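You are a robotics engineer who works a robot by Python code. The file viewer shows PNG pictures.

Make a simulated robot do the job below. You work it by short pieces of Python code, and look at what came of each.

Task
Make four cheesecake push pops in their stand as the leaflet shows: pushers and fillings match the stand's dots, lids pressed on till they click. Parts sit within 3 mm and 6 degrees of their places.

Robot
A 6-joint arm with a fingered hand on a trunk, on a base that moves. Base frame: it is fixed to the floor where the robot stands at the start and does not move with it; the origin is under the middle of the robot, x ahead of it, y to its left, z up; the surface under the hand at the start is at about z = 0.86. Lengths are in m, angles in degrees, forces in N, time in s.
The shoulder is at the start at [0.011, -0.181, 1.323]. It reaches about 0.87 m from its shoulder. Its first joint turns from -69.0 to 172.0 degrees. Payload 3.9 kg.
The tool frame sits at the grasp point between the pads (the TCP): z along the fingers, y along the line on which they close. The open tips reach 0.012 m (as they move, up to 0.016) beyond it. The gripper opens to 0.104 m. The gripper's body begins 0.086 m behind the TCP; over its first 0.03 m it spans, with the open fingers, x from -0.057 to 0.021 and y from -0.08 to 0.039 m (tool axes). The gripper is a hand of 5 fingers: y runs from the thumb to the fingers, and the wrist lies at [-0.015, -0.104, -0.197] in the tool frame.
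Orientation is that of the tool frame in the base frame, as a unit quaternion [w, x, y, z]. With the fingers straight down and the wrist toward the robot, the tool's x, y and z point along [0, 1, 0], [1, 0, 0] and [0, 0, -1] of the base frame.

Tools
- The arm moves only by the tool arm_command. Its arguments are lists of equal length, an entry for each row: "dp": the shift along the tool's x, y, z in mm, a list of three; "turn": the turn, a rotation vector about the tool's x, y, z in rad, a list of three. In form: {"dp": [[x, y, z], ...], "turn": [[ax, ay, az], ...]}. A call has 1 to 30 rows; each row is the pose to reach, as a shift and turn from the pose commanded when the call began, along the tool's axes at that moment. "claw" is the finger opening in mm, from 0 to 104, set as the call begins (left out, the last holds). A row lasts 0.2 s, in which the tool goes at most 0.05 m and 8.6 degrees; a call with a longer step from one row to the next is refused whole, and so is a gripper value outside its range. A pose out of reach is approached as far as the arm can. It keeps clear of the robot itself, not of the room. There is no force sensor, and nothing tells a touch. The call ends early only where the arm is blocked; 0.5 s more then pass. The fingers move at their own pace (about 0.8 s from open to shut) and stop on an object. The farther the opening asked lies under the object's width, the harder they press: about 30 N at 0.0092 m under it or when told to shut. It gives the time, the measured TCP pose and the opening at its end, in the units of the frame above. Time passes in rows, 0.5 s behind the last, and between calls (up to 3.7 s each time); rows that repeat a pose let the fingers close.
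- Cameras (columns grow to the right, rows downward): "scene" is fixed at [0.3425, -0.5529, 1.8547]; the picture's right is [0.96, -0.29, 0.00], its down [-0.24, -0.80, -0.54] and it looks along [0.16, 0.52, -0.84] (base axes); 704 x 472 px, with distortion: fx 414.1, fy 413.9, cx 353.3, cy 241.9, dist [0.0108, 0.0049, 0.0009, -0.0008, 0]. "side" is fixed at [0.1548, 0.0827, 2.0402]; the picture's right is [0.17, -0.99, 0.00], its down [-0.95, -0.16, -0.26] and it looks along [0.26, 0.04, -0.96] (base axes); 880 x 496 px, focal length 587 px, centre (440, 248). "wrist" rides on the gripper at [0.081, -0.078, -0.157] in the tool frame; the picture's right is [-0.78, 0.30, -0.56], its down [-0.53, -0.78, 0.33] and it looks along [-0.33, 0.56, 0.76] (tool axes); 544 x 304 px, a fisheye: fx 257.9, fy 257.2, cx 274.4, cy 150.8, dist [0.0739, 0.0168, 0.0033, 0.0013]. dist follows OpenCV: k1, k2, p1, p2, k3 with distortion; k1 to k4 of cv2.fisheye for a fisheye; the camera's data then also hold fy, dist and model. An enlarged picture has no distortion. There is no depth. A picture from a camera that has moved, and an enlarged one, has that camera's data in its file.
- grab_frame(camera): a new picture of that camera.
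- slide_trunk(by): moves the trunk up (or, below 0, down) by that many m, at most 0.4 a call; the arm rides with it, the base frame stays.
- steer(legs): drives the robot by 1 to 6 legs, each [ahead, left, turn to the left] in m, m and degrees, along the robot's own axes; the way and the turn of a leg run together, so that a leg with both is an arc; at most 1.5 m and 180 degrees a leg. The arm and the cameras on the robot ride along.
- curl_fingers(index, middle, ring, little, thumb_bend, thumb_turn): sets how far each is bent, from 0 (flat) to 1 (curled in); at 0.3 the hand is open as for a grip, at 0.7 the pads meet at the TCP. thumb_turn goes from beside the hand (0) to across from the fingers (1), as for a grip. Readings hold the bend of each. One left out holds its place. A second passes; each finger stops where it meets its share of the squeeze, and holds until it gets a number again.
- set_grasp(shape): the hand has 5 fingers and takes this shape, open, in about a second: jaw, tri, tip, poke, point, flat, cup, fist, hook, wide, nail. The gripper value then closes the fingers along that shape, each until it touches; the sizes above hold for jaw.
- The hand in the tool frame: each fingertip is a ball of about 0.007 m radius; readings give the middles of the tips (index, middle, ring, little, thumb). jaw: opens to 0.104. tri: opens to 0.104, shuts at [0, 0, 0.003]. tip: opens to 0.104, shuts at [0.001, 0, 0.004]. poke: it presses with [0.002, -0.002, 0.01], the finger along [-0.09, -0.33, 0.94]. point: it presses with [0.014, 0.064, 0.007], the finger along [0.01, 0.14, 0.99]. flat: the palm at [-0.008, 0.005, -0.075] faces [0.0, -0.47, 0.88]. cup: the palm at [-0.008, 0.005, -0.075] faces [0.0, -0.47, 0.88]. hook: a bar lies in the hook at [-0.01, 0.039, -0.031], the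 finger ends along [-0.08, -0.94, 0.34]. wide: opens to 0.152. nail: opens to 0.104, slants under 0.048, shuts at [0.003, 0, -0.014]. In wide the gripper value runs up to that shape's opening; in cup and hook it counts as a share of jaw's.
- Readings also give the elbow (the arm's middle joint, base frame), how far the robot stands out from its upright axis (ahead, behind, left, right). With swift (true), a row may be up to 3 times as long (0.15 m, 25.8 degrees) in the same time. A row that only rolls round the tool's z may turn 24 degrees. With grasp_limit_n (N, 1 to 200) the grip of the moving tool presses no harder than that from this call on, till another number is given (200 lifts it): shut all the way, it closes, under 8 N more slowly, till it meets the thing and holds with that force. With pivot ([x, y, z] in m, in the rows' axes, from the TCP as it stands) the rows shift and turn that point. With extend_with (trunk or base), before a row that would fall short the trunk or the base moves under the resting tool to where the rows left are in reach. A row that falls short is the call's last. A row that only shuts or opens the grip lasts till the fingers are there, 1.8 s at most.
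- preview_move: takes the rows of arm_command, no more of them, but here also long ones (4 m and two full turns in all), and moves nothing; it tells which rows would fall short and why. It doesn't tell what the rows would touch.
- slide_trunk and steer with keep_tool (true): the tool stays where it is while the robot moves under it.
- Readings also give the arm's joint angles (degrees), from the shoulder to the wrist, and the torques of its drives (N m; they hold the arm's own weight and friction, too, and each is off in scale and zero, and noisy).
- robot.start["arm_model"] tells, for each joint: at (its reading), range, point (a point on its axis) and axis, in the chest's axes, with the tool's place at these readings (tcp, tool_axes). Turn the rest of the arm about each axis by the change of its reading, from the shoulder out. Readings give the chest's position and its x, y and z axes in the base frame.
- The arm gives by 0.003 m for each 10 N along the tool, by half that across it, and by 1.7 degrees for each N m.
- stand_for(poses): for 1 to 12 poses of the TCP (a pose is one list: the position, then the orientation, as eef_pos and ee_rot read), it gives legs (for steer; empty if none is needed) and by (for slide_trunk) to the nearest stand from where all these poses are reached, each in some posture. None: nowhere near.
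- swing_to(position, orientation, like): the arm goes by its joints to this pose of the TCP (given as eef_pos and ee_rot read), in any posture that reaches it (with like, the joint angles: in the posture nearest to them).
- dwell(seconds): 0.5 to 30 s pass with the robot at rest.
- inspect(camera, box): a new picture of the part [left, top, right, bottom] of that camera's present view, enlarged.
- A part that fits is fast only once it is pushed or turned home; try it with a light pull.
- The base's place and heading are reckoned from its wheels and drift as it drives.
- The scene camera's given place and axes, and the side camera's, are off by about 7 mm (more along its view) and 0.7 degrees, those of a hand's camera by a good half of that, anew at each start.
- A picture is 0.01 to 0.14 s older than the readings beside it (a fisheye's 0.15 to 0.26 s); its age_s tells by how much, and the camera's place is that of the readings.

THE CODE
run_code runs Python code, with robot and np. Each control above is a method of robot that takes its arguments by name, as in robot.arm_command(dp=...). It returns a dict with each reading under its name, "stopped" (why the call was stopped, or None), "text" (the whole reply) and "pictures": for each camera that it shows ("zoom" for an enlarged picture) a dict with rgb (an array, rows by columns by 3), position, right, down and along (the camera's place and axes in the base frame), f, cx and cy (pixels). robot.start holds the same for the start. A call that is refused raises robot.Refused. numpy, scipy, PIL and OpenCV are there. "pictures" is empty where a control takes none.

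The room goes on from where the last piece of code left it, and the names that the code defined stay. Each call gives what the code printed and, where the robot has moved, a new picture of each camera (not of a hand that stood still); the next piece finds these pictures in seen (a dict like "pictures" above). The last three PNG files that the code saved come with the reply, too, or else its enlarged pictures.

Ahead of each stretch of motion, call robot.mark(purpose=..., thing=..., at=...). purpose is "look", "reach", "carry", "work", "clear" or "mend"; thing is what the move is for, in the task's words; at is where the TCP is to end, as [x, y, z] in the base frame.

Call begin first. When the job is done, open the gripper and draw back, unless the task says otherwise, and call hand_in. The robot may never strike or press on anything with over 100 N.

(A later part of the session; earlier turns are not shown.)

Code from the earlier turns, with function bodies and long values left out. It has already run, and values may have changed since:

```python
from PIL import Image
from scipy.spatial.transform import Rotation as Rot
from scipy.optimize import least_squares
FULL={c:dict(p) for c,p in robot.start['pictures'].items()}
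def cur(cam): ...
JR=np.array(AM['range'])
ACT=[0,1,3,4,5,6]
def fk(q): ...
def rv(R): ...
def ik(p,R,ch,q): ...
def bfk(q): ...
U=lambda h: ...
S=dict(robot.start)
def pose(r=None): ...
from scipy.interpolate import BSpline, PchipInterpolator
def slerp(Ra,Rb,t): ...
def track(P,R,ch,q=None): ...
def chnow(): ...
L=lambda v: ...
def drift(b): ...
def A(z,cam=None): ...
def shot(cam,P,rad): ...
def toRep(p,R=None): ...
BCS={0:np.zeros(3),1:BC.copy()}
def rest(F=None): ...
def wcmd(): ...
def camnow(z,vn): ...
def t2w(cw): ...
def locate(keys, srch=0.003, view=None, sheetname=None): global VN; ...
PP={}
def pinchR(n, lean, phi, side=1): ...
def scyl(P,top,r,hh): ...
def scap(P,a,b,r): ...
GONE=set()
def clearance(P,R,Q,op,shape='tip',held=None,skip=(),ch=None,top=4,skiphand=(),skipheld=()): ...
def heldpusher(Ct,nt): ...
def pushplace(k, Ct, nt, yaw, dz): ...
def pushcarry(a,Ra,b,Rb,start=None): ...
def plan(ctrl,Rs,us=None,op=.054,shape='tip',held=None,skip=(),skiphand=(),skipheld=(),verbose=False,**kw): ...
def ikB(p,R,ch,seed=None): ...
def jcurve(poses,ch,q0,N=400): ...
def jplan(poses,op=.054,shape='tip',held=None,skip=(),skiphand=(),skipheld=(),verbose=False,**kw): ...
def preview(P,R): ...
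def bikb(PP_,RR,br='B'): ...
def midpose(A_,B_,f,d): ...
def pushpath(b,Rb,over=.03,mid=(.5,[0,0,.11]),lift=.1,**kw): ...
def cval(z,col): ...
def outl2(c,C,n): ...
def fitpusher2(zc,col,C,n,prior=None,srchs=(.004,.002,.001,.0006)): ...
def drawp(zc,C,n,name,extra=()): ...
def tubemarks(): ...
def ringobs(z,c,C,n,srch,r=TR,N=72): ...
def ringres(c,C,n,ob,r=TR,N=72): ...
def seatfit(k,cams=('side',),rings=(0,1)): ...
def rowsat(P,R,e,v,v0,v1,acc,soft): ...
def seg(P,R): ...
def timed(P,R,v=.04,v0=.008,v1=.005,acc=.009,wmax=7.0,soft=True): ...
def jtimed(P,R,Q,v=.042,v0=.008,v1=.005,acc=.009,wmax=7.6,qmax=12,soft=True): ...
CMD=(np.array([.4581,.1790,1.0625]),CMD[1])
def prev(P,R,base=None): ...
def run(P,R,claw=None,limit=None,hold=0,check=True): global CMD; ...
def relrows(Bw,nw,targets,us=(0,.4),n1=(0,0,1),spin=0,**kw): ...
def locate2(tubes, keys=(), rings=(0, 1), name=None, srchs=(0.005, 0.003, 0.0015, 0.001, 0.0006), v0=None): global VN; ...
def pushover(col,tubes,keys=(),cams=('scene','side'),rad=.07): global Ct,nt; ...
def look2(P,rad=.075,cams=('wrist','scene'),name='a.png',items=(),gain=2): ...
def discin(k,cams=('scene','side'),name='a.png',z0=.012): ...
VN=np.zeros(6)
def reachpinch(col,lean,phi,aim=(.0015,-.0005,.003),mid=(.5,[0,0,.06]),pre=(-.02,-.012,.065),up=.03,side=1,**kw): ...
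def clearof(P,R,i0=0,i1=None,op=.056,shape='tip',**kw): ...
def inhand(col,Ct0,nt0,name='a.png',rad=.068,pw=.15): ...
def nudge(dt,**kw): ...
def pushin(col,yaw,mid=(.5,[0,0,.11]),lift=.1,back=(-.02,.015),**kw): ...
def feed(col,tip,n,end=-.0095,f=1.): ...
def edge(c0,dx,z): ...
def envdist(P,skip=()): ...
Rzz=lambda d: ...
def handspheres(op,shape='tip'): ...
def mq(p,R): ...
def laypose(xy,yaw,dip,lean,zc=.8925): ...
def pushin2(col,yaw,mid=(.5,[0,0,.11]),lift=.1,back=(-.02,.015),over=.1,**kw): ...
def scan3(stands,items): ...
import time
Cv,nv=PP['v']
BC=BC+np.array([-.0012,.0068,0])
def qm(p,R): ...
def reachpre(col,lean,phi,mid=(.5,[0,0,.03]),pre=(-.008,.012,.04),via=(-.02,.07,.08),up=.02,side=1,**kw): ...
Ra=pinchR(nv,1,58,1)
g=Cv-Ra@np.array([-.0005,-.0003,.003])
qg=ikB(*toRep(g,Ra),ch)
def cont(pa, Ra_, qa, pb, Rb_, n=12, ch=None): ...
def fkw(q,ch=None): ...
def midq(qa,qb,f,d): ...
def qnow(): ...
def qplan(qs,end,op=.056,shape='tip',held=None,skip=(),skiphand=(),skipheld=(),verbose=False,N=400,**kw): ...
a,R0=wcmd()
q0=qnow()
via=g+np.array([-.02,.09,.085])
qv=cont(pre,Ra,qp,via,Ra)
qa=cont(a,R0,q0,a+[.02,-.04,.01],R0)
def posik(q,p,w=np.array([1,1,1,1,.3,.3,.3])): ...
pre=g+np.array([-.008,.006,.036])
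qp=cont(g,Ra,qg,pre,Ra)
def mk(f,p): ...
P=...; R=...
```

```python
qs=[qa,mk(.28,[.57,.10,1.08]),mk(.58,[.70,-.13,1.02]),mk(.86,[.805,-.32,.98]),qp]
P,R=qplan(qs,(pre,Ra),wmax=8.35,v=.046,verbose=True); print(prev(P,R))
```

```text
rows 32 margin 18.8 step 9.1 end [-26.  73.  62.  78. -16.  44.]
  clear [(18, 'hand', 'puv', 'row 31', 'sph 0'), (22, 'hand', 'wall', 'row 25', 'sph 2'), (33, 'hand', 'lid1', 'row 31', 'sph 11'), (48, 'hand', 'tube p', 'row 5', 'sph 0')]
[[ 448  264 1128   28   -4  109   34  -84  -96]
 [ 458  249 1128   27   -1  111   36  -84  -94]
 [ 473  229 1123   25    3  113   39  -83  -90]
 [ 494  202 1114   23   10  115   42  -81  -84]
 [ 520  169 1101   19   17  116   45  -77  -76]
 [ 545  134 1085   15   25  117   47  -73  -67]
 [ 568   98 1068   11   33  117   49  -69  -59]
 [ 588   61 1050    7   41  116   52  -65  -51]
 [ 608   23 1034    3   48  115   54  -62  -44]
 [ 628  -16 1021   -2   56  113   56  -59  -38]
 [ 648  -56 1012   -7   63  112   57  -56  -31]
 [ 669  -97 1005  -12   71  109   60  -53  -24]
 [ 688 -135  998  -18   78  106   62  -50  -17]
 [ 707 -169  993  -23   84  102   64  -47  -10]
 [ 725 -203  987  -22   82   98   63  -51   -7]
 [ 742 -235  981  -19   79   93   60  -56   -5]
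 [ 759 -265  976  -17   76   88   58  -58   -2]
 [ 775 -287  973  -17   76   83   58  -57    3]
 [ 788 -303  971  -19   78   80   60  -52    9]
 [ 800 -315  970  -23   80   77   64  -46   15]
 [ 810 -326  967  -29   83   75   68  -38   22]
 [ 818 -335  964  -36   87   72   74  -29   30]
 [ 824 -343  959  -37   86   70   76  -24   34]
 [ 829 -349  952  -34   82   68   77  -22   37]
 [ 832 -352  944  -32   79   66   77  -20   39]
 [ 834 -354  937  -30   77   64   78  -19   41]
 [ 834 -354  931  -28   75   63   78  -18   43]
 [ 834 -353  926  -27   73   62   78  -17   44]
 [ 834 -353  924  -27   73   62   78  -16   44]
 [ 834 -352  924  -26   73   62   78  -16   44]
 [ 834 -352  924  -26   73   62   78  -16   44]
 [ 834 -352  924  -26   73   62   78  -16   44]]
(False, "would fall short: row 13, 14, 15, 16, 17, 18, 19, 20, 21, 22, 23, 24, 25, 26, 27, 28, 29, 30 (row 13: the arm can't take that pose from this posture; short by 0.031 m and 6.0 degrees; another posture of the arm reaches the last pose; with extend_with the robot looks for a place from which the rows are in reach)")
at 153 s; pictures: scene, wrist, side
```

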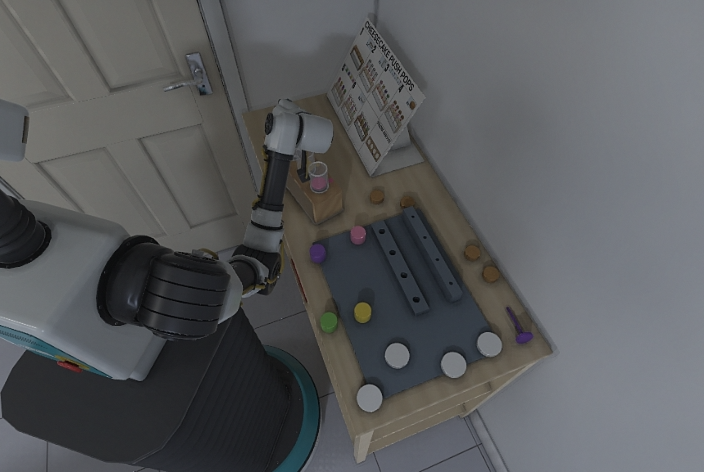

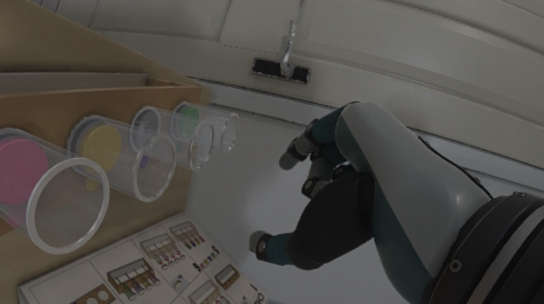

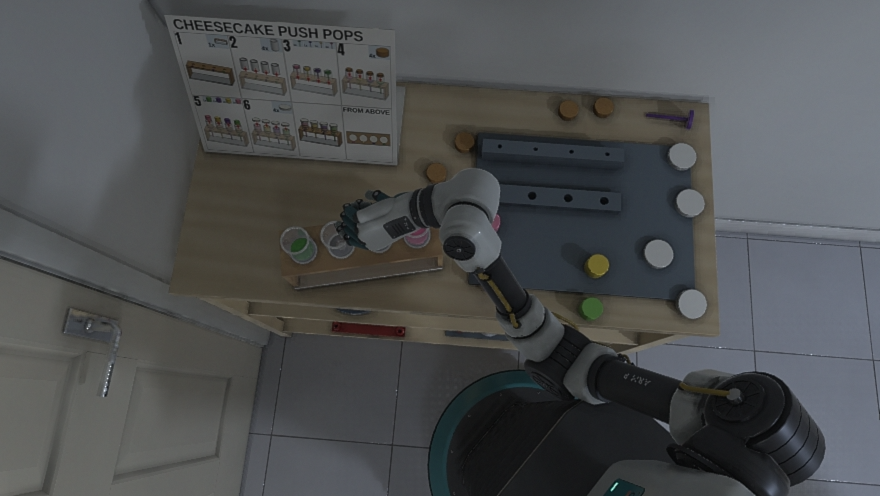

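```python
def bsp(qs,N):
    n=len(qs); k=min(3,n-1); kn=np.r_[np.zeros(k),np.linspace(0,1,n-k+1),np.ones(k)]; return BSpline(kn,np.array(qs),k)(np.linspace(0,1,N))
def armsph(Q,ch):
    c,Rc=ch; _,_,ax,pt=bfk(Q); pt=pt@Rc.T+c
    el=pt[:,2]; fa=pt[:,3]; w=pt[:,4]; w5=w-ax[:,4]@Rc.T*.062
    return np.stack([el,el+.05*ax[:,2]@Rc.T,el-.05*ax[:,2]@Rc.T,fa,(fa+w5)/2,w5,w,pt[:,5],(el+pt[:,1])/2],1),np.array([.065,.06,.06,.055,.045,.052,.052,.048,.06])
def optpath(head,tail,nfree=3,op=.056,shape='tip',held=None,skip=(),skiphand=(),skipheld=(),gap=.03,j2max=76,up=None,maxtilt=0,init=None,wpath=1.,N=44,u=(.12,.88),it=40,lift0=.1):
    # head, tail: fixed control postures; the free ones between are found
    ch=chnow(); Rz,t=drift(BC); head=[qnow()]+list(head); qa,qb=head[-1],tail[0]
    hs=handspheres(op,shape)[::1]; hd=None if held is None else np.array(held)
    fs=np.arange(1,nfree+1)/(nfree+1); q00=np.array([qa+(qb-qa)*f for f in fs])
    if init is None:
        za,zb=fkw(qa)[0][2],fkw(qb)[0][2]; init=[]
        for f,q in zip(fs,q00):
            p=fkw(q)[0]; p[2]=max(p[2],za+(zb-za)*f+lift0*.3); init.append(posik(q,p,np.array([.5,.4,1,1,.6,.6,.6])))
    us=np.linspace(0,1,N); wt=np.clip(np.minimum(us/u[0],(1-us)/(1-u[1])),0,1)**2
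    def un(x):
        F=q00.copy(); F[:,ACT]=x.reshape(nfree,6); return np.array(head+list(F)+list(tail))
    def res(x):
        Q=bsp(un(x),N); P,R,_,_=bfk(Q); Pw=(P@ch[1].T+ch[0])@Rz.T+t; Rw=Rz@ch[1]@R; r=[]
        r.append(np.diff(Q[:,ACT],axis=0).ravel()*.05); r.append(np.diff(Pw,axis=0).ravel()*25*wpath); r.append(np.diff(Pw,2,axis=0).ravel()*60); r.append(np.diff(Q[:,ACT],2,axis=0).ravel()*.15)
        r.append(np.degrees(Rot.from_matrix(Rw[1:]@Rw[:-1].transpose(0,2,1)).as_rotvec()).ravel()*.08)
        for s,sk in ((hs,skiphand),(hd,skipheld)):
            if s is None: continue
            X=Pw[:,None]+np.einsum('nij,kj->nki',Rw,s[:,:3])
            for k,v in envdist(X,tuple(skip)+tuple(sk)).items(): r.append(np.maximum(0,gap*wt-(v-s[:,3]).min(1))*400)
        X,ra=armsph(Q,ch)
        for k,v in envdist(X@Rz.T+t).items(): r.append(np.maximum(0,.03*wt-(v-ra).min(1))*400)
        r.append(np.maximum(0,Q[:,1]-j2max)*.5); r.append(np.maximum(0,Q[:,5]+15)*.5); r.append(np.maximum(0,3-(Q[:,1]+.45*Q[:,0]))*.5)
        r.append(np.maximum(0,8-np.minimum(Q-JR[:,0],JR[:,1]-Q)[:,ACT]).ravel()*.5)
        if up is not None: r.append(np.maximum(0,np.degrees(np.arccos(np.clip((Rw@np.array(up))[:,2],-1,1)))-maxtilt)*.3)
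        return np.concatenate(r)
    o=least_squares(res,np.array(init)[:,ACT].ravel(),diff_step=None,x_scale=10,max_nfev=it); return un(o.x)
def qrows(qs,end,op=.056,shape='tip',held=None,skip=(),skiphand=(),skipheld=(),verbose=False,wmax=8.35,v=.046,**kw):
    ch=chnow(); Q=bsp(qs,500); P,R,_,_=bfk(Q); P,R=jtimed(P@ch[1].T+ch[0],ch[1]@R,Q,wmax=wmax,v=v,**kw); P[-1],R[-1]=toRep(*end)
    Q,m,dq=track(P,R,ch,np.array(S['joint angles'],float))
    print('rows',len(P),'margin %.1f step %.1f'%(m,dq),'j2 max %.0f'%Q[:,1].max(),'end',np.round(Q[-1,ACT])); print('  clear',clearance(P,R,Q,op,shape,held,skip,skiphand=skiphand,skipheld=skipheld))
    if verbose: print(np.round(np.c_[P*1000,Q[:,ACT]]).astype(int))
    return P,R
t0=time.time()
qs=optpath([qa],[cont(pre,Ra,qp,pre+[-.003,.004,.008],Ra),qp],nfree=4,gap=.035); print(time.time()-t0)
P,R=qrows(qs,(pre,Ra),verbose=True); print(prev(P,R))
```

```text
9.538963079452515
rows 28 margin 18.7 step 9.0 j2 max 75 end [-26.  73.  62.  78. -16.  44.]
  clear [(18, 'hand', 'puv', 'row 27', 'sph 0'), (23, 'hand', 'wall', 'row 27', 'sph 2'), (33, 'hand', 'lid1', 'row 27', 'sph 11'), (35, 'hand', 'rail small', 'row 17', 'sph 11')]
[[ 447  264 1128   28   -4  109   34  -84  -96]
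 [ 457  250 1128   27   -1  111   36  -84  -94]
 [ 473  231 1125   25    3  113   38  -82  -89]
 [ 493  208 1116   23    8  114   40  -79  -82]
 [ 516  184 1103   20   14  115   42  -75  -74]
 [ 540  159 1089   17   20  115   43  -70  -65]
 [ 564  133 1075   14   26  114   45  -65  -56]
 [ 589  105 1061   11   33  113   46  -60  -47]
 [ 614   75 1048    8   39  111   48  -55  -38]
 [ 638   46 1034    4   45  108   50  -51  -30]
 [ 661   17 1022    1   50  106   52  -47  -22]
 [ 682  -11 1010   -2   55  103   54  -42  -14]
 [ 702  -41  999   -5   59   99   55  -38   -7]
 [ 722  -72  989   -8   63   96   57  -35    1]
 [ 741 -104  979  -12   66   92   59  -31    8]
 [ 759 -139  969  -16   69   89   61  -28   15]
 [ 775 -173  961  -19   72   85   63  -25   21]
 [ 788 -206  953  -22   73   81   65  -22   27]
 [ 800 -238  946  -25   75   77   68  -20   33]
 [ 810 -268  940  -27   75   74   70  -18   39]
 [ 819 -296  936  -29   75   70   72  -16   43]
 [ 826 -320  933  -30   75   68   74  -15   46]
 [ 830 -337  930  -29   74   65   75  -15   48]
 [ 834 -350  927  -28   73   63   77  -15   46]
 [ 834 -352  924  -27   73   62   78  -16   45]
 [ 834 -352  924  -27   73   62   78  -16   44]
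 [ 834 -352  924  -26   73   62   78  -16   44]
 [ 834 -352  924  -26   73   62   78  -16   44]]
(True, 'every row is in reach')
at 153 s; pictures: scene, wrist, side
```

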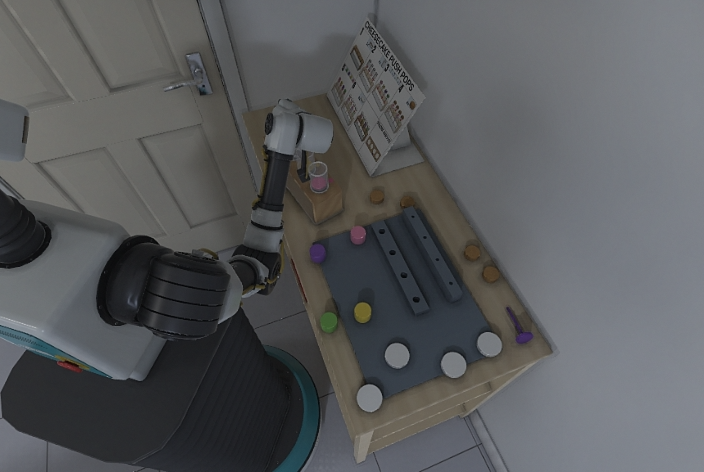

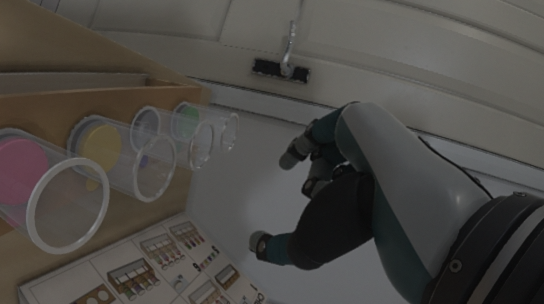

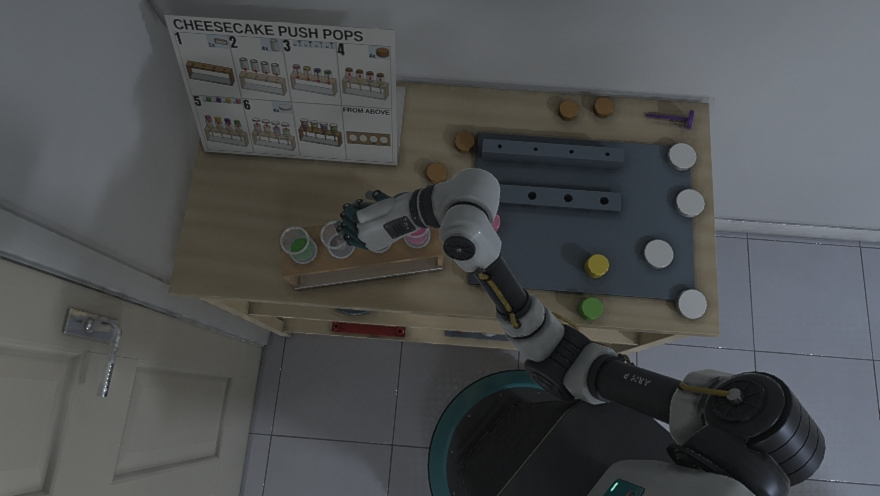

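```python
robot.mark(purpose='reach',thing='violet pusher',at=L(pre))
run(P,R,claw=56)
cur('side');cur('scene');cur('wrist')
cw,o=locate(['rs4','rs2','rb4','rb3','rb2','crust3','crust4','lid1','lid2'],srch=.006,sheetname='b.png')
pw,Rw=t2w(cw); print('true-cmd',(pw-wcmd()[0])*1000,np.degrees(rv(Rw@wcmd()[1].T)))
Rz,t=drift(BC); print('true-rest',(pw-(Rz@rest()[0]+t))*1000,np.degrees(rv(Rw@(Rz@rest()[1]).T)), 'rest-cmd',(rest()[0]-CMD[0])*1000)
```

```text
rows 28 margin 18.7 step 9.0 every row is in reach
off mm [-2.2817 -0.8862 -0.0838] deg [ 0.0723  0.3303 -0.2539]
t 158.6 pos [ 0.8321 -0.3533  0.9237] z [ 0.036   0.3563 -0.9337] yaw -4.1 open 0.0564 q [-34.3, 75.6, 0.0, 65.4, 72.6, -11.6, 56.6] base [0.0274, -0.1814, 57.1]
located by [('rs4', 1.0), ('crust3', 0.88), ('crust4', 0.88), ('lid1', 0.76)] shift [ 4.9  0.9  0.2 -0.5  1.2  0.3] res 0.4
true-cmd [-1.6687 -6.167   0.6081] [-0.0421  0.3499 -0.2846]
true-rest [ 0.5307 -5.0953  0.5933] [-0.0489  0.0023 -0.0548] rest-cmd [-2.2027 -1.0649  0.0148]
at 159 s; pictures: scene, wrist, side, b.png
```

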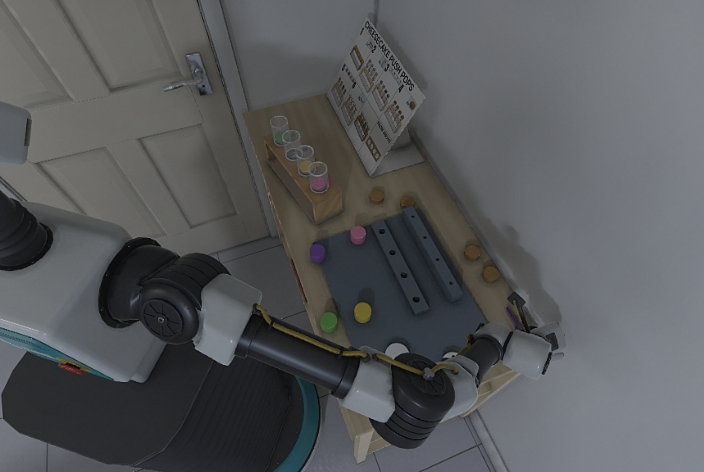

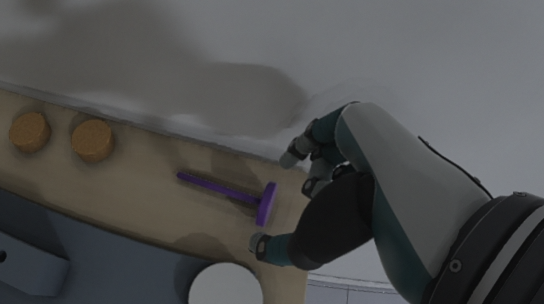

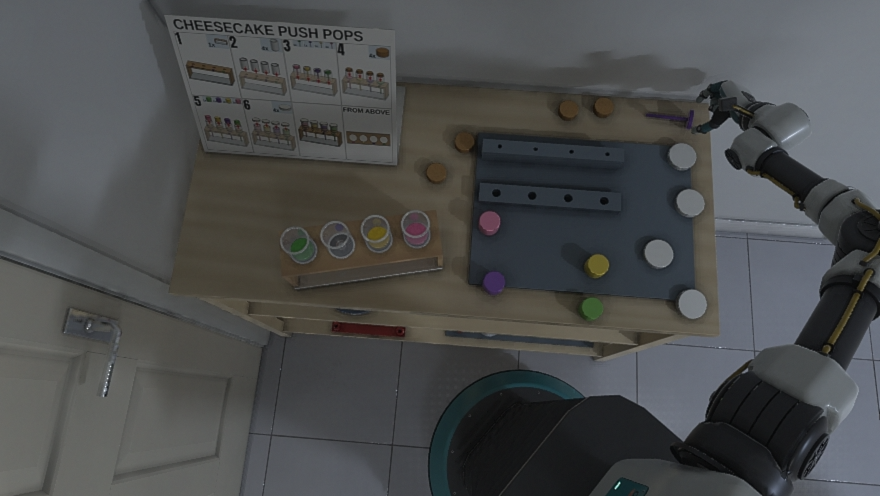

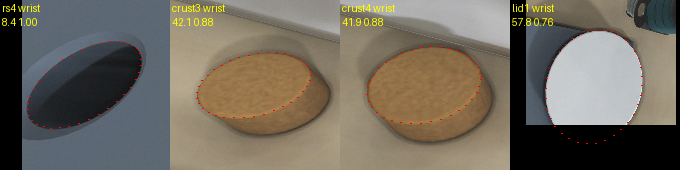

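```python
BC=BC+np.array([.0005,-.0054,0]); BCS[3]=BC.copy(); CMD=(CMD[0]+[-.002,-.001,0],CMD[1])
cw,o=locate(['rs4','crust3','crust4','lid1'],srch=.003)
pw,Rw=t2w(cw); print('true-cmd',(pw-wcmd()[0])*1000,np.degrees(rv(Rw@wcmd()[1].T)))
zc=[(q,A(q)) for q in [shot(c,Cv+nv*.04,.07) for c in ('wrist','side')]]
C,n,inl=fitpusher2(zc,'v',Cv,nv); print(C,n,inl)
ft=np.array(S['fingertips'])[[0,4]]; ftw=pw+ft@Rw.T
drawp(zc,C,n,'a.png',[('ball',t,.007) for t in ftw])
```

```text
located by [('rs4', 1.0), ('crust3', 0.88), ('crust4', 0.89), ('lid1', 0.74)] shift [-0.1 -0.4 -0.4 -0.4  0.5  0.8] res 0.5
true-cmd [-0.1829  0.1376  0.5315] [ 0.0034  0.3582 -0.2904]
[ 0.8438 -0.3498  0.8848] [ 0.0723  0.9761 -0.2051] [(125, 0.87), (108, 0.91)]
at 159 s; pictures: a.png
```

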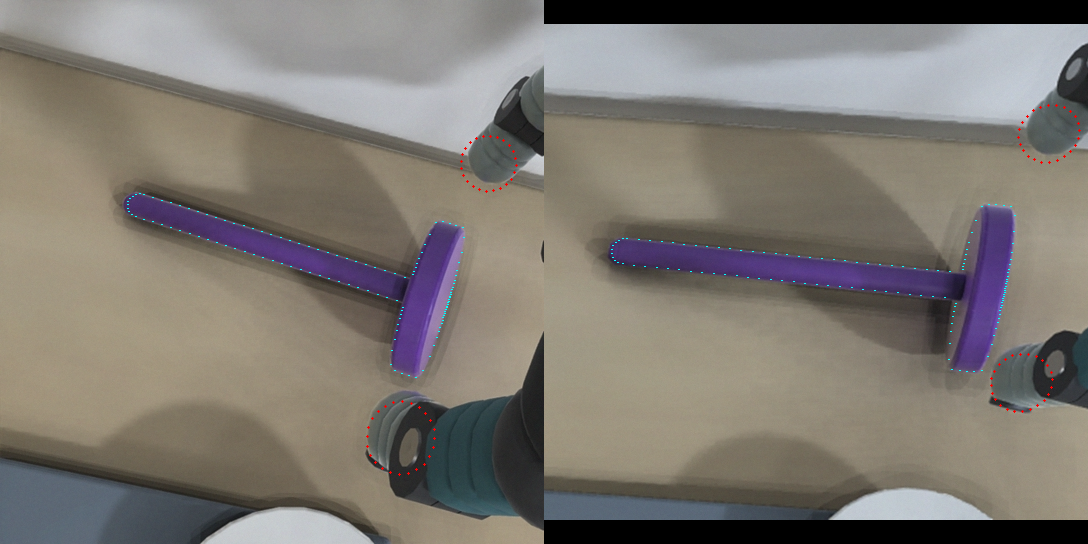

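```python
PP['v']=(C,n); a,R0=wcmd()
R1=pinchR(n,1,58,1); g=C-R1@np.array([-.0005,-.0005,.0028])-np.array([-.0002,.0001,.0007])
P,R=plan([g+[-.001,0,.028],g+[0,0,.012],g],[R1],us=(0,.6),op=.056,skip=('puv',),v=.012,verbose=True)
run(P,R)
cur('side');cur('scene');cur('wrist')
cw,o=locate(['rs4','crust3','crust4','lid1'],srch=.003)
pw,Rw=t2w(cw); print('true-cmd',(pw-wcmd()[0])*1000,np.degrees(rv(Rw@wcmd()[1].T)))
zc=[(q,A(q)) for q in [shot(c,C+n*.03,.07) for c in ('wrist','side')]]
C2,n2,inl=fitpusher2(zc,'v',C,n); print(C2,n2,inl)
ft=np.array(S['fingertips'])[[0,4]]; ftw=pw+ft@Rw.T
drawp(zc,C2,n2,'a.png',[('ball',t,.007) for t in ftw])
Ct,nt=Rw.T@(C2-pw),Rw.T@n2
print('in tool',Ct*1000,nt, ft*1000,(ft-Ct)@nt*1000)
```

```text
rows 7 margin 41.6 step 7.0 end [ -9.  63.  51.  76. -24.  29.]
  clear [(13, 'hand', 'table', 'row 6', 'sph 11'), (15, 'hand', 'wall', 'row 6', 'sph 2'), (17, 'hand', 'lid1', 'row 5', 'sph 11'), (31, 'hand', 'tray', 'row 6', 'sph 11')]
[[ 837 -353  918  -24   71   61   76  -17   44]
 [ 841 -353  907  -17   68   57   75  -21   38]
 [ 842 -353  896  -12   65   54   75  -23   33]
 [ 842 -353  889  -10   63   51   76  -24   30]
 [ 842 -353  887   -9   63   51   76  -24   29]
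 [ 842 -353  887   -9   63   51   76  -24   29]
 [ 842 -353  887   -9   63   51   76  -24   29]]
rows 7 margin 41.6 step 7.0 every row is in reach
off mm [-2.8558  0.4936  0.1918] deg [-0.137   0.2472 -0.4546]
t 160.8 pos [ 0.8396 -0.3528  0.8871] z [ 0.0399  0.34   -0.9396] yaw -4.7 open 0.0564 q [-13.6, 64.2, 0.0, 54.7, 72.4, -21.9, 36.1] base [0.0274, -0.1814, 57.1]
located by [('crust3', 0.59), ('crust4', 0.87), ('lid1', 0.68)] shift [ 0.5  0.2 -0.  -0.   0.1 -0.2] res 0.3
true-cmd [-2.7649  0.5171  0.7455] [-0.1309  0.243  -0.4159]
[ 0.8445 -0.3494  0.8831] [ 0.05    0.9856 -0.1613] [(121, 0.79), (107, 0.93)]
in tool [-0.8727  2.7974  4.571 ] [ 0.8719 -0.0286  0.4889] [[  0.1  34.4   4.6]
 [ -0.5 -36.5   2.8]] [-0.0413  0.5827]
at 161 s; pictures: scene, wrist, side, a.png
```

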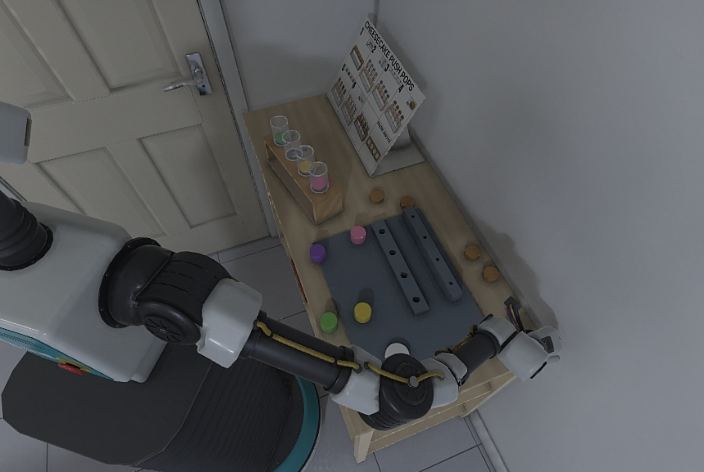

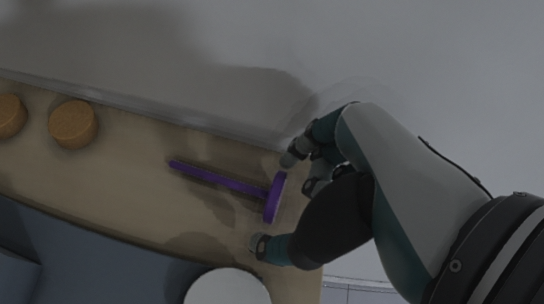

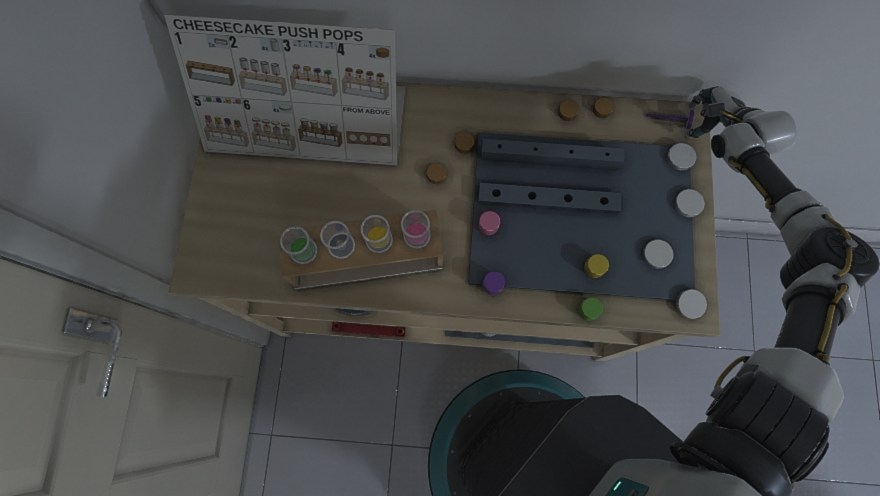

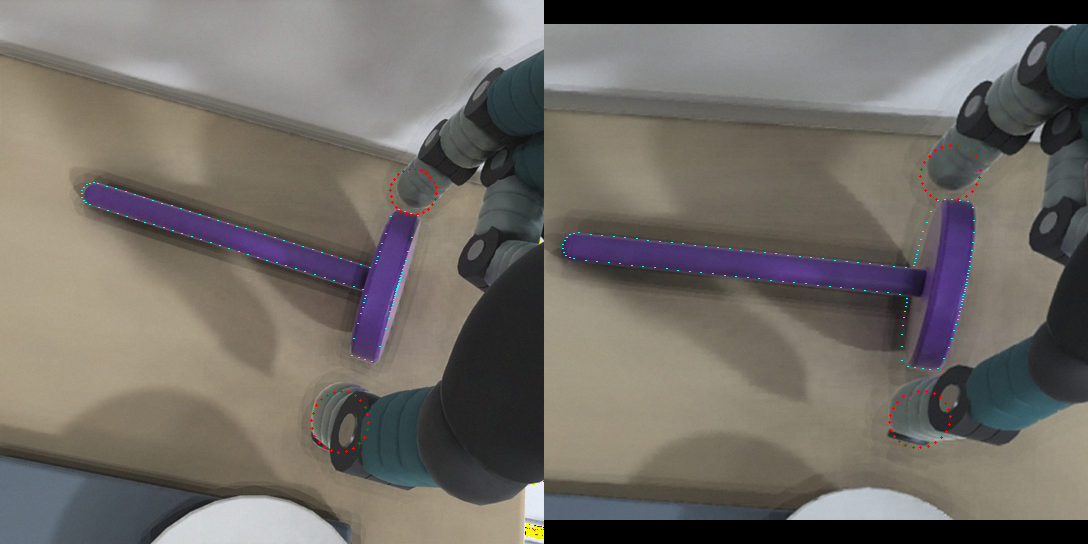

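```python
print(Rw.T@(C-pw)*1000)
d=CMD[1]@np.array([0,.0028,.0003])
run(np.array([CMD[0]+d*.85,CMD[0]+d]),np.array([CMD[1]]*2),claw=0,limit=7,hold=3)
print(S['fingertips'],S['bend'])
cur('side');cur('scene');cur('wrist')
cw,o=locate(['rs4','crust3','crust4','lid1'],srch=.003)
pw,Rw=t2w(cw); print('true-cmd',(pw-wcmd()[0])*1000,np.degrees(rv(Rw@wcmd()[1].T)))
zc=[(q,A(q)) for q in [shot(c,C+n*.03,.07) for c in ('wrist','side')]]
C2,n2,inl=fitpusher2(zc,'v',C,n,prior=lambda c,m:np.r_[[(c[2]-.885)*.5]*4,[(m[2]+.2)*.04]*4]); print(C2,n2,inl)
ft=np.array(S['fingertips'])[[0,4]]; ftw=pw+ft@Rw.T
drawp(zc,C2,n2,'a.png',[('ball',t,.007) for t in ftw])
Ct,nt=Rw.T@(C2-pw),Rw.T@n2
print('in tool',Ct*1000,nt, ft*1000,(ft-Ct)@nt*1000)
```

```text
[-0.7275  2.0964  2.8021]
rows 5 margin 47.0 step 0.4 every row is in reach
off mm [-2.5602  0.3962 -0.1744] deg [-0.0721  0.2827 -0.197 ]
t 162.2 pos [ 0.8427 -0.353   0.8865] z [ 0.0378  0.3413 -0.9392] yaw -4.4 open 0.0362 q [-11.7, 63.7, 0.0, 53.2, 73.4, -22.8, 33.5] base [0.0274, -0.1814, 57.1]
[[-0.0003, 0.0243, 0.0036], [-0.0094, -0.0027, -0.0519], [-0.0248, -0.0071, -0.0597], [-0.0362, -0.008, -0.066], [-0.0001, -0.0275, 0.0029]] [0.56, 0.96, 0.98, 0.99, 0.55, 1.0]
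located by [('crust3', 0.57), ('crust4', 0.88), ('lid1', 0.66)] shift [-0.9  1.3 -0.9 -0.2 -0.6 -0.5] res 0.3
true-cmd [-3.0601  1.7644  1.2619] [-0.0399  0.2814 -0.3896]
[ 0.8433 -0.3491  0.8851] [ 0.0585  0.9829 -0.1746] [(117, 0.8), (100, 0.95)]
in tool [-1.3416 -0.8796  2.5683] [ 0.8646 -0.0196  0.5022] [[ -0.3  24.3   3.6]
 [ -0.1 -27.5   2.9]] [0.9252 1.7617]
at 162 s; pictures: scene, wrist, side, a.png
```

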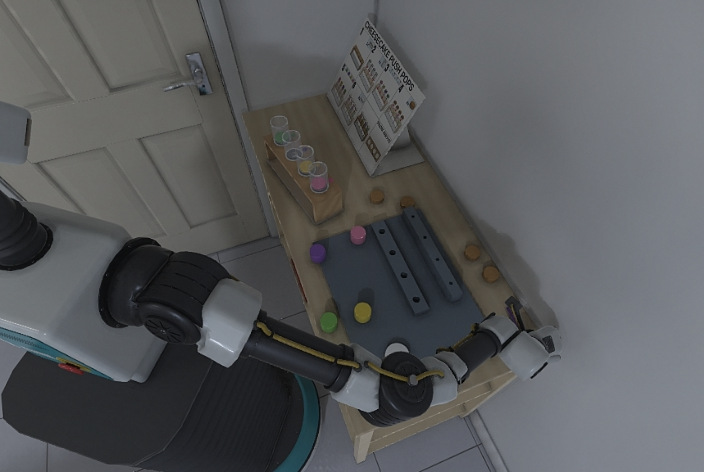

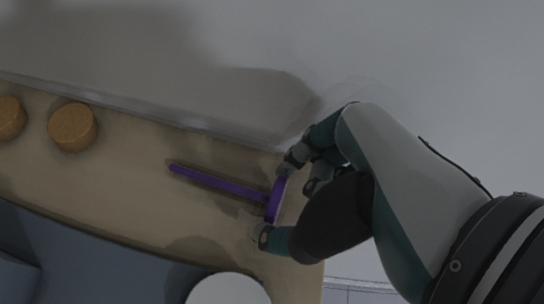

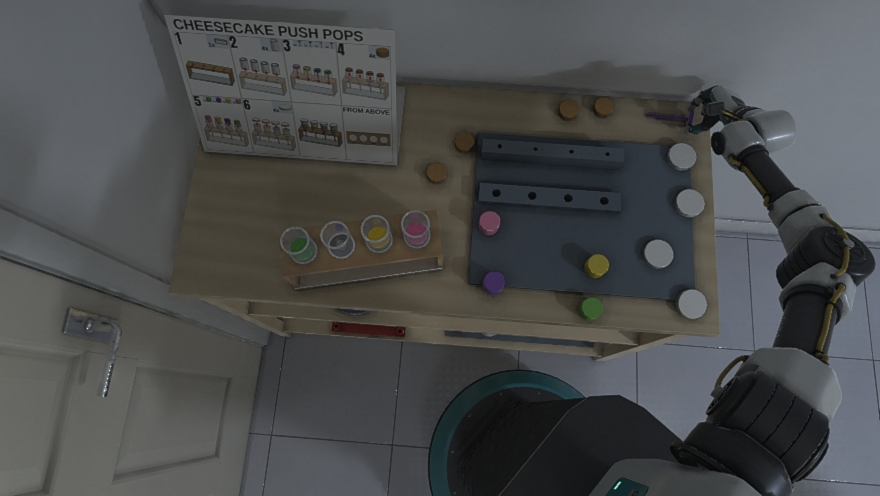

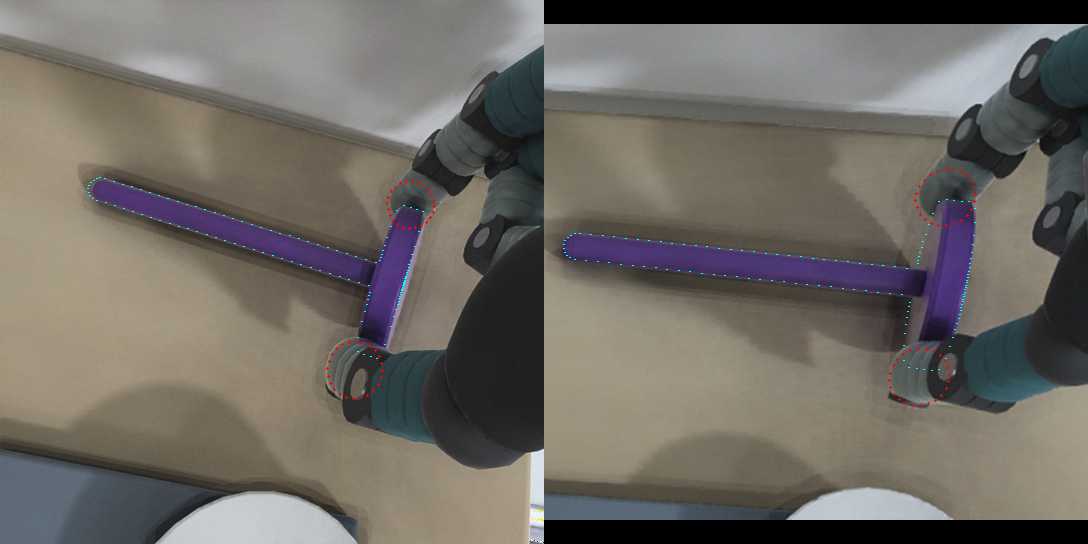

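```python
Ct=np.array([-.001,-.001,.0025]); nt=np.array([np.sin(np.radians(57)),-.008,np.cos(np.radians(57))]); nt/=np.linalg.norm(nt)
ch=chnow()
for yaw in (145,150,155,160,165):
    out=[]
    for dz in (.009,.036,.12):
        b,Rb=pushplace('v',Ct,nt,yaw,dz); q,m=qm(b,Rb); out.append((np.round(q[ACT]).astype(int).tolist(),round(q[1]+.45*q[0],1)))
    print(yaw,out)
```

```text
145 [([25, -14, 96, 25, -69, -106], np.float64(-2.4)), ([27, -14, 98, 24, -73, -104], np.float64(-2.2)), ([35, -16, 103, 21, -83, -97], np.float64(-0.2))]
150 [([27, -11, 95, 32, -72, -108], np.float64(1.3)), ([29, -11, 97, 30, -75, -106], np.float64(1.6)), ([36, -13, 102, 28, -85, -99], np.float64(3.7))]
155 [([28, -8, 93, 38, -75, -111], np.float64(4.8)), ([30, -8, 96, 37, -78, -108], np.float64(5.2)), ([37, -9, 101, 35, -87, -101], np.float64(7.6))]
160 [([30, -5, 91, 44, -77, -114], np.float64(8.3)), ([32, -5, 94, 43, -80, -111], np.float64(8.8)), ([39, -6, 99, 42, -89, -103], np.float64(11.2))]
165 [([32, -3, 88, 50, -80, -117], np.float64(11.6)), ([34, -3, 91, 49, -83, -114], np.float64(12.1)), ([40, -3, 96, 48, -90, -105], np.float64(14.7))]
at 162 s; pictures: none, as the robot has not moved
```

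```python
b,Rb=pushplace('v',Ct,nt,156,.036); qb=qm(b,Rb)[0]; qb=ik(*toRep(b,Rb),ch,qb)[0]
a,R0=wcmd(); q0=qnow()
hov=b+U(.078); qh=cont(b,Rb,qb,hov,Rb)
head=[cont(a,R0,q0,a+[-.003,.003,.025],R0)]
tail=[cont(hov,Rb,qh,hov+[.004,-.012,.018],Rb),qh]
held=heldpusher(Ct,nt)+[tuple(Ct+np.array([0.0,0,0]))+(.001,)]
qs=optpath(head,tail,nfree=4,op=.04,held=held,skip=('puv',),gap=.03,j2max=75,u=(.2,.93))
P,R=qrows(qs,(hov,Rb),op=.04,held=held,skip=('puv',),skipheld=('table',),verbose=True); print(prev(P,R))
Rz,t=drift(BC); print(np.round(((P+R@(Ct+nt*.0919))@Rz.T+t)*1000).astype(int).tolist())
```

```text
rows 29 margin 14.5 step 9.2 j2 max 73 end [  37.   -9.  100.   36.  -87. -102.]
  clear [(13, 'hand', 'wall', 'row 1', 'sph 2'), (19, 'hand', 'table', 'row 0', 'sph 11'), (21, 'held', 'tube v', 'row 28', 'sph 3'), (29, 'hand', 'lid1', 'row 0', 'sph 11')]
[[ 846 -354  892   -9   64   51   76  -24   28]
 [ 846 -346  907  -13   66   55   76  -23   31]
 [ 842 -324  922  -15   69   59   78  -24   31]
 [ 834 -294  936  -16   71   64   81  -25   27]
 [ 822 -257  950  -15   73   68   83  -28   21]
 [ 807 -219  963  -13   73   72   85  -31   15]
 [ 790 -180  977  -10   72   77   84  -35   10]
 [ 773 -140  991   -5   70   81   82  -39    6]
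 [ 757 -100 1007   -1   67   85   78  -43    2]
 [ 741  -60 1023    4   63   88   74  -46   -2]
 [ 726  -22 1038    8   59   91   71  -49   -7]
 [ 710   13 1052   12   54   93   68  -51  -13]
 [ 691   47 1066   15   50   95   66  -53  -20]
 [ 668   81 1080   18   44   98   64  -56  -26]
 [ 641  114 1098   22   39  100   61  -61  -32]
 [ 610  142 1116   25   33  103   58  -67  -37]
 [ 577  167 1136   29   26  105   54  -75  -41]
 [ 545  189 1152   32   20  107   50  -82  -48]
 [ 520  209 1161   34   14  108   46  -86  -56]
 [ 498  229 1166   36    9  107   44  -89  -65]
 [ 478  250 1168   37    4  106   42  -90  -74]
 [ 460  269 1169   37    0  105   40  -90  -83]
 [ 444  286 1169   37   -3  104   39  -89  -90]
 [ 432  299 1167   37   -6  102   38  -89  -96]
 [ 423  309 1163   37   -8  101   37  -88 -100]
 [ 420  314 1159   37   -8  100   36  -87 -101]
 [ 419  315 1158   37   -8  100   36  -87 -102]
 [ 419  315 1157   37   -9  100   36  -87 -102]
 [ 419  315 1157   37   -9  100   36  -87 -102]]
(True, 'every row is in reach')
[[853, -262, 869], [850, -253, 883], [839, -232, 897], [822, -203, 910], [798, -170, 923], [771, -137, 935], [743, -104, 947], [718, -71, 960], [695, -38, 973], [675, -5, 985], [658, 25, 996], [641, 54, 1005], [623, 82, 1013], [602, 110, 1023], [577, 137, 1034], [549, 158, 1049], [520, 175, 1063], [495, 191, 1074], [478, 206, 1079], [466, 224, 1080], [455, 244, 1079], [445, 266, 1078], [437, 285, 1077], [429, 301, 1074], [424, 312, 1070], [422, 318, 1066], [421, 319, 1065], [421, 319, 1065], [421, 319, 1065]]
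at 162 s; pictures: scene, wrist, side
```

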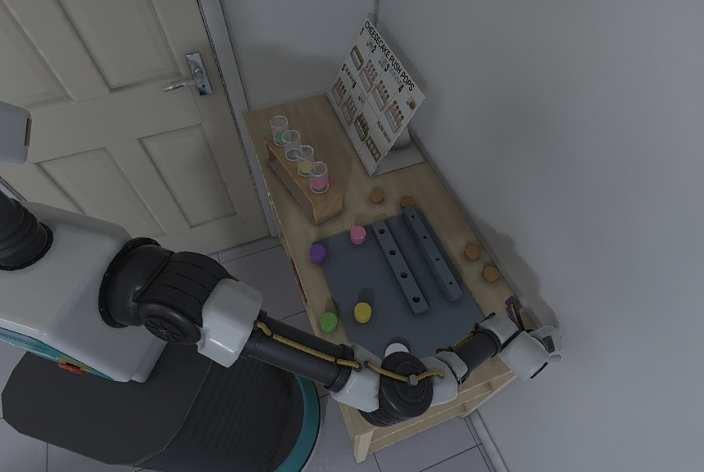

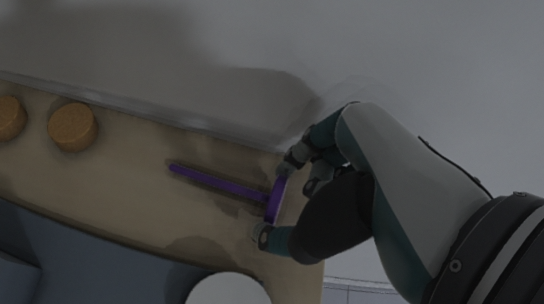

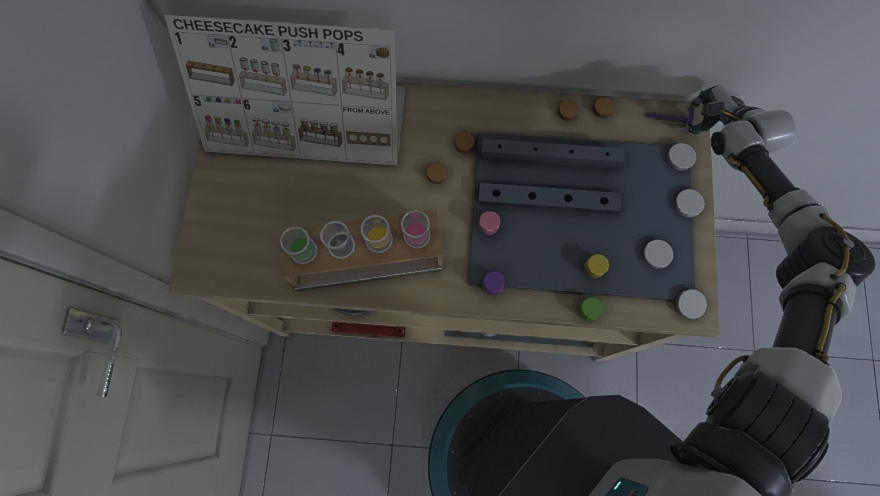

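```python
robot.mark(purpose='carry',thing='violet pusher',at=L(b))
run(P,R)
GONE.add('puv') if isinstance(GONE,set) else GONE.append('puv')
cur('side');cur('scene')
C,n,tip=pushover('v',['g','v','y'],cams=('scene','side'))
pw,Rw=t2w(camnow(FULL['wrist']|{'cam':'wrist'},VN)); print('true-cmd',(pw-wcmd()[0])*1000)
```

```text
rows 29 margin 14.5 step 9.2 every row is in reach
off mm [ 1.1152  4.7014 -1.1909] deg [-0.0423  0.5016 -0.3029]
t 168.9 pos [0.4205 0.3202 1.1562] z [ 0.3388  0.7647 -0.5482] yaw 155.5 open 0.0355 q [37.0, -8.5, 0.0, 99.8, 36.3, -86.4, -101.2] base [0.0274, -0.1814, 57.1]
rings [0.29, 0.43, 0.65, 0.64, 0.25, 0.86] [] shift [ 3.4  0.   2.5 -1.   1.4  2.1]
in tool [-1.0117 -1.1069  2.4965] [ 0.8643 -0.0285  0.502 ] [(99, 0.92), (102, 0.33), (35, 0.94)]
disc-tube [  2.3959   6.0972 188.6797] tip-tube [ 1.4491  1.1437 96.9182] tilt [-0.5903 -3.0883]
true-cmd [2.2905 6.1488 3.3868]
at 169 s; pictures: scene, wrist, side, b.png, a.png
```

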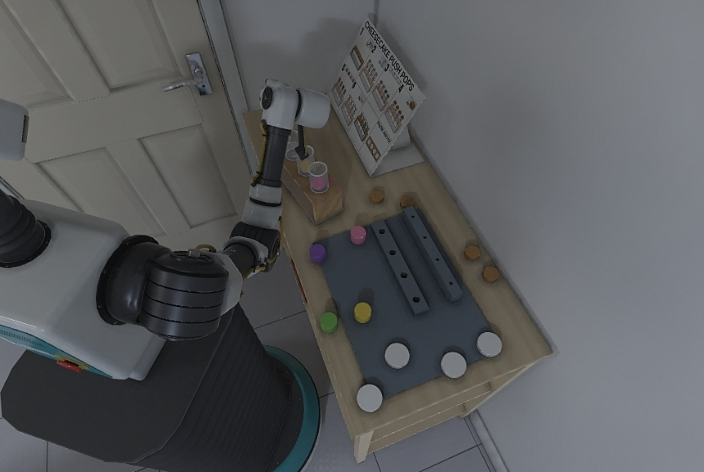

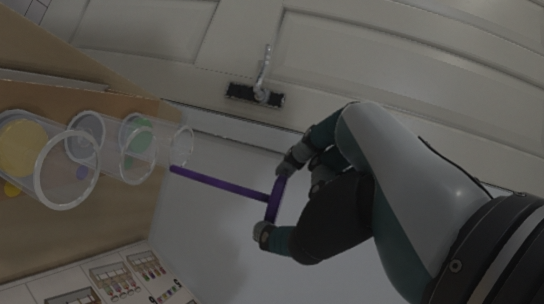

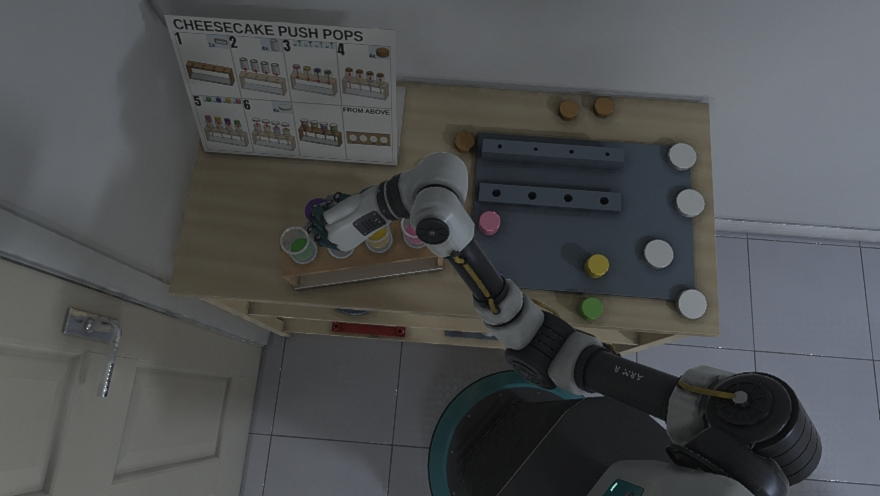

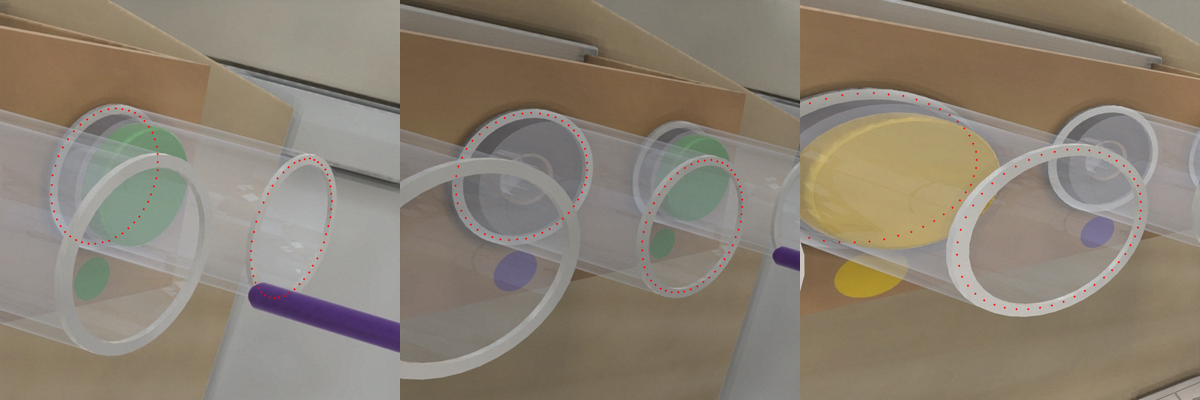

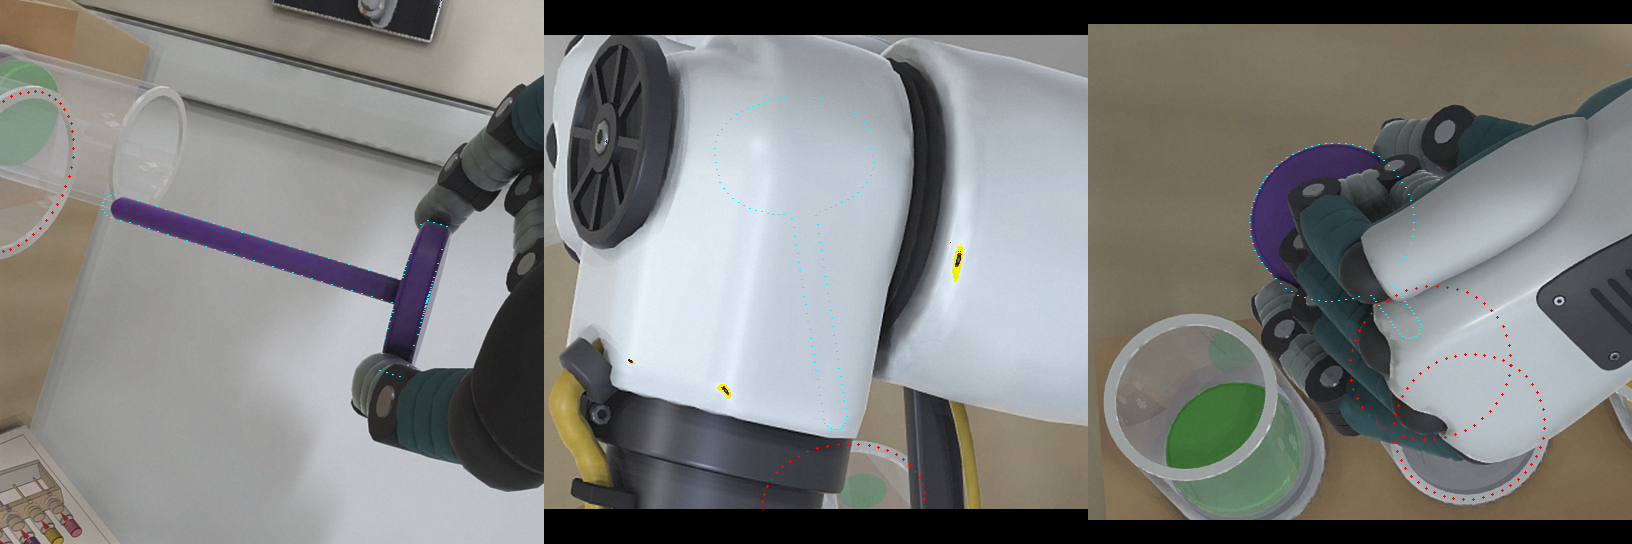

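```python
print('rest-cmd',(rest()[0]-CMD[0])*1000)
CMD=(CMD[0]+((rest()[0]+pose()[0])/2-CMD[0])*[1,1,0]-[0,.0005,0],CMD[1])
for ph in (53,55,57):
    Ct=np.array([-.001,-.001,.0025]); nt=np.array([np.sin(np.radians(ph)),-.008,np.cos(np.radians(ph))]); nt/=np.linalg.norm(nt)
    C,n,tip=pushover('v',['g','v','y'],cams=('side',))
    if ph==55: keep=(C,n,tip,Ct,nt); Image.open('a.png').save('c.png')
```

```text
rest-cmd [3.5341 3.3853 0.2046]
rings [0.29, 0.47, 0.67, 0.67, 0.29, 0.88] [] shift [ 3.4  0.   2.5 -1.   1.3  2.3]
in tool [-1.0049 -1.1225  2.4359] [ 0.8624 -0.0266  0.5053] [(100, 0.9), (35, 0.94)]
disc-tube [  2.4194   6.0737 188.6735] tip-tube [ 1.4464  1.5064 96.8923] tilt [-0.6066 -2.8475]
rings [0.33, 0.46, 0.65, 0.65, 0.25, 0.88] [] shift [ 3.5  0.   2.5 -1.   1.4  2.1]
in tool [-1.0622 -1.0882  2.4532] [ 0.862  -0.0263  0.5061] [(101, 0.89), (35, 0.91)]
disc-tube [  2.3774   6.0719 188.7731] tip-tube [ 1.4274  1.6028 96.9867] tilt [-0.5922 -2.7862]
rings [0.31, 0.51, 0.69, 0.65, 0.25, 0.88] [] shift [ 3.4  0.   2.5 -1.1  1.4  2.2]
in tool [-1.0251 -1.1059  2.4484] [ 0.8625 -0.0267  0.5053] [(103, 0.9), (35, 0.97)]
disc-tube [  2.3983   6.0725 188.7171] tip-tube [ 1.4383  1.5052 96.9356] tilt [-0.5985 -2.8475]
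at 169 s; pictures: c.png, b.png, a.png
```

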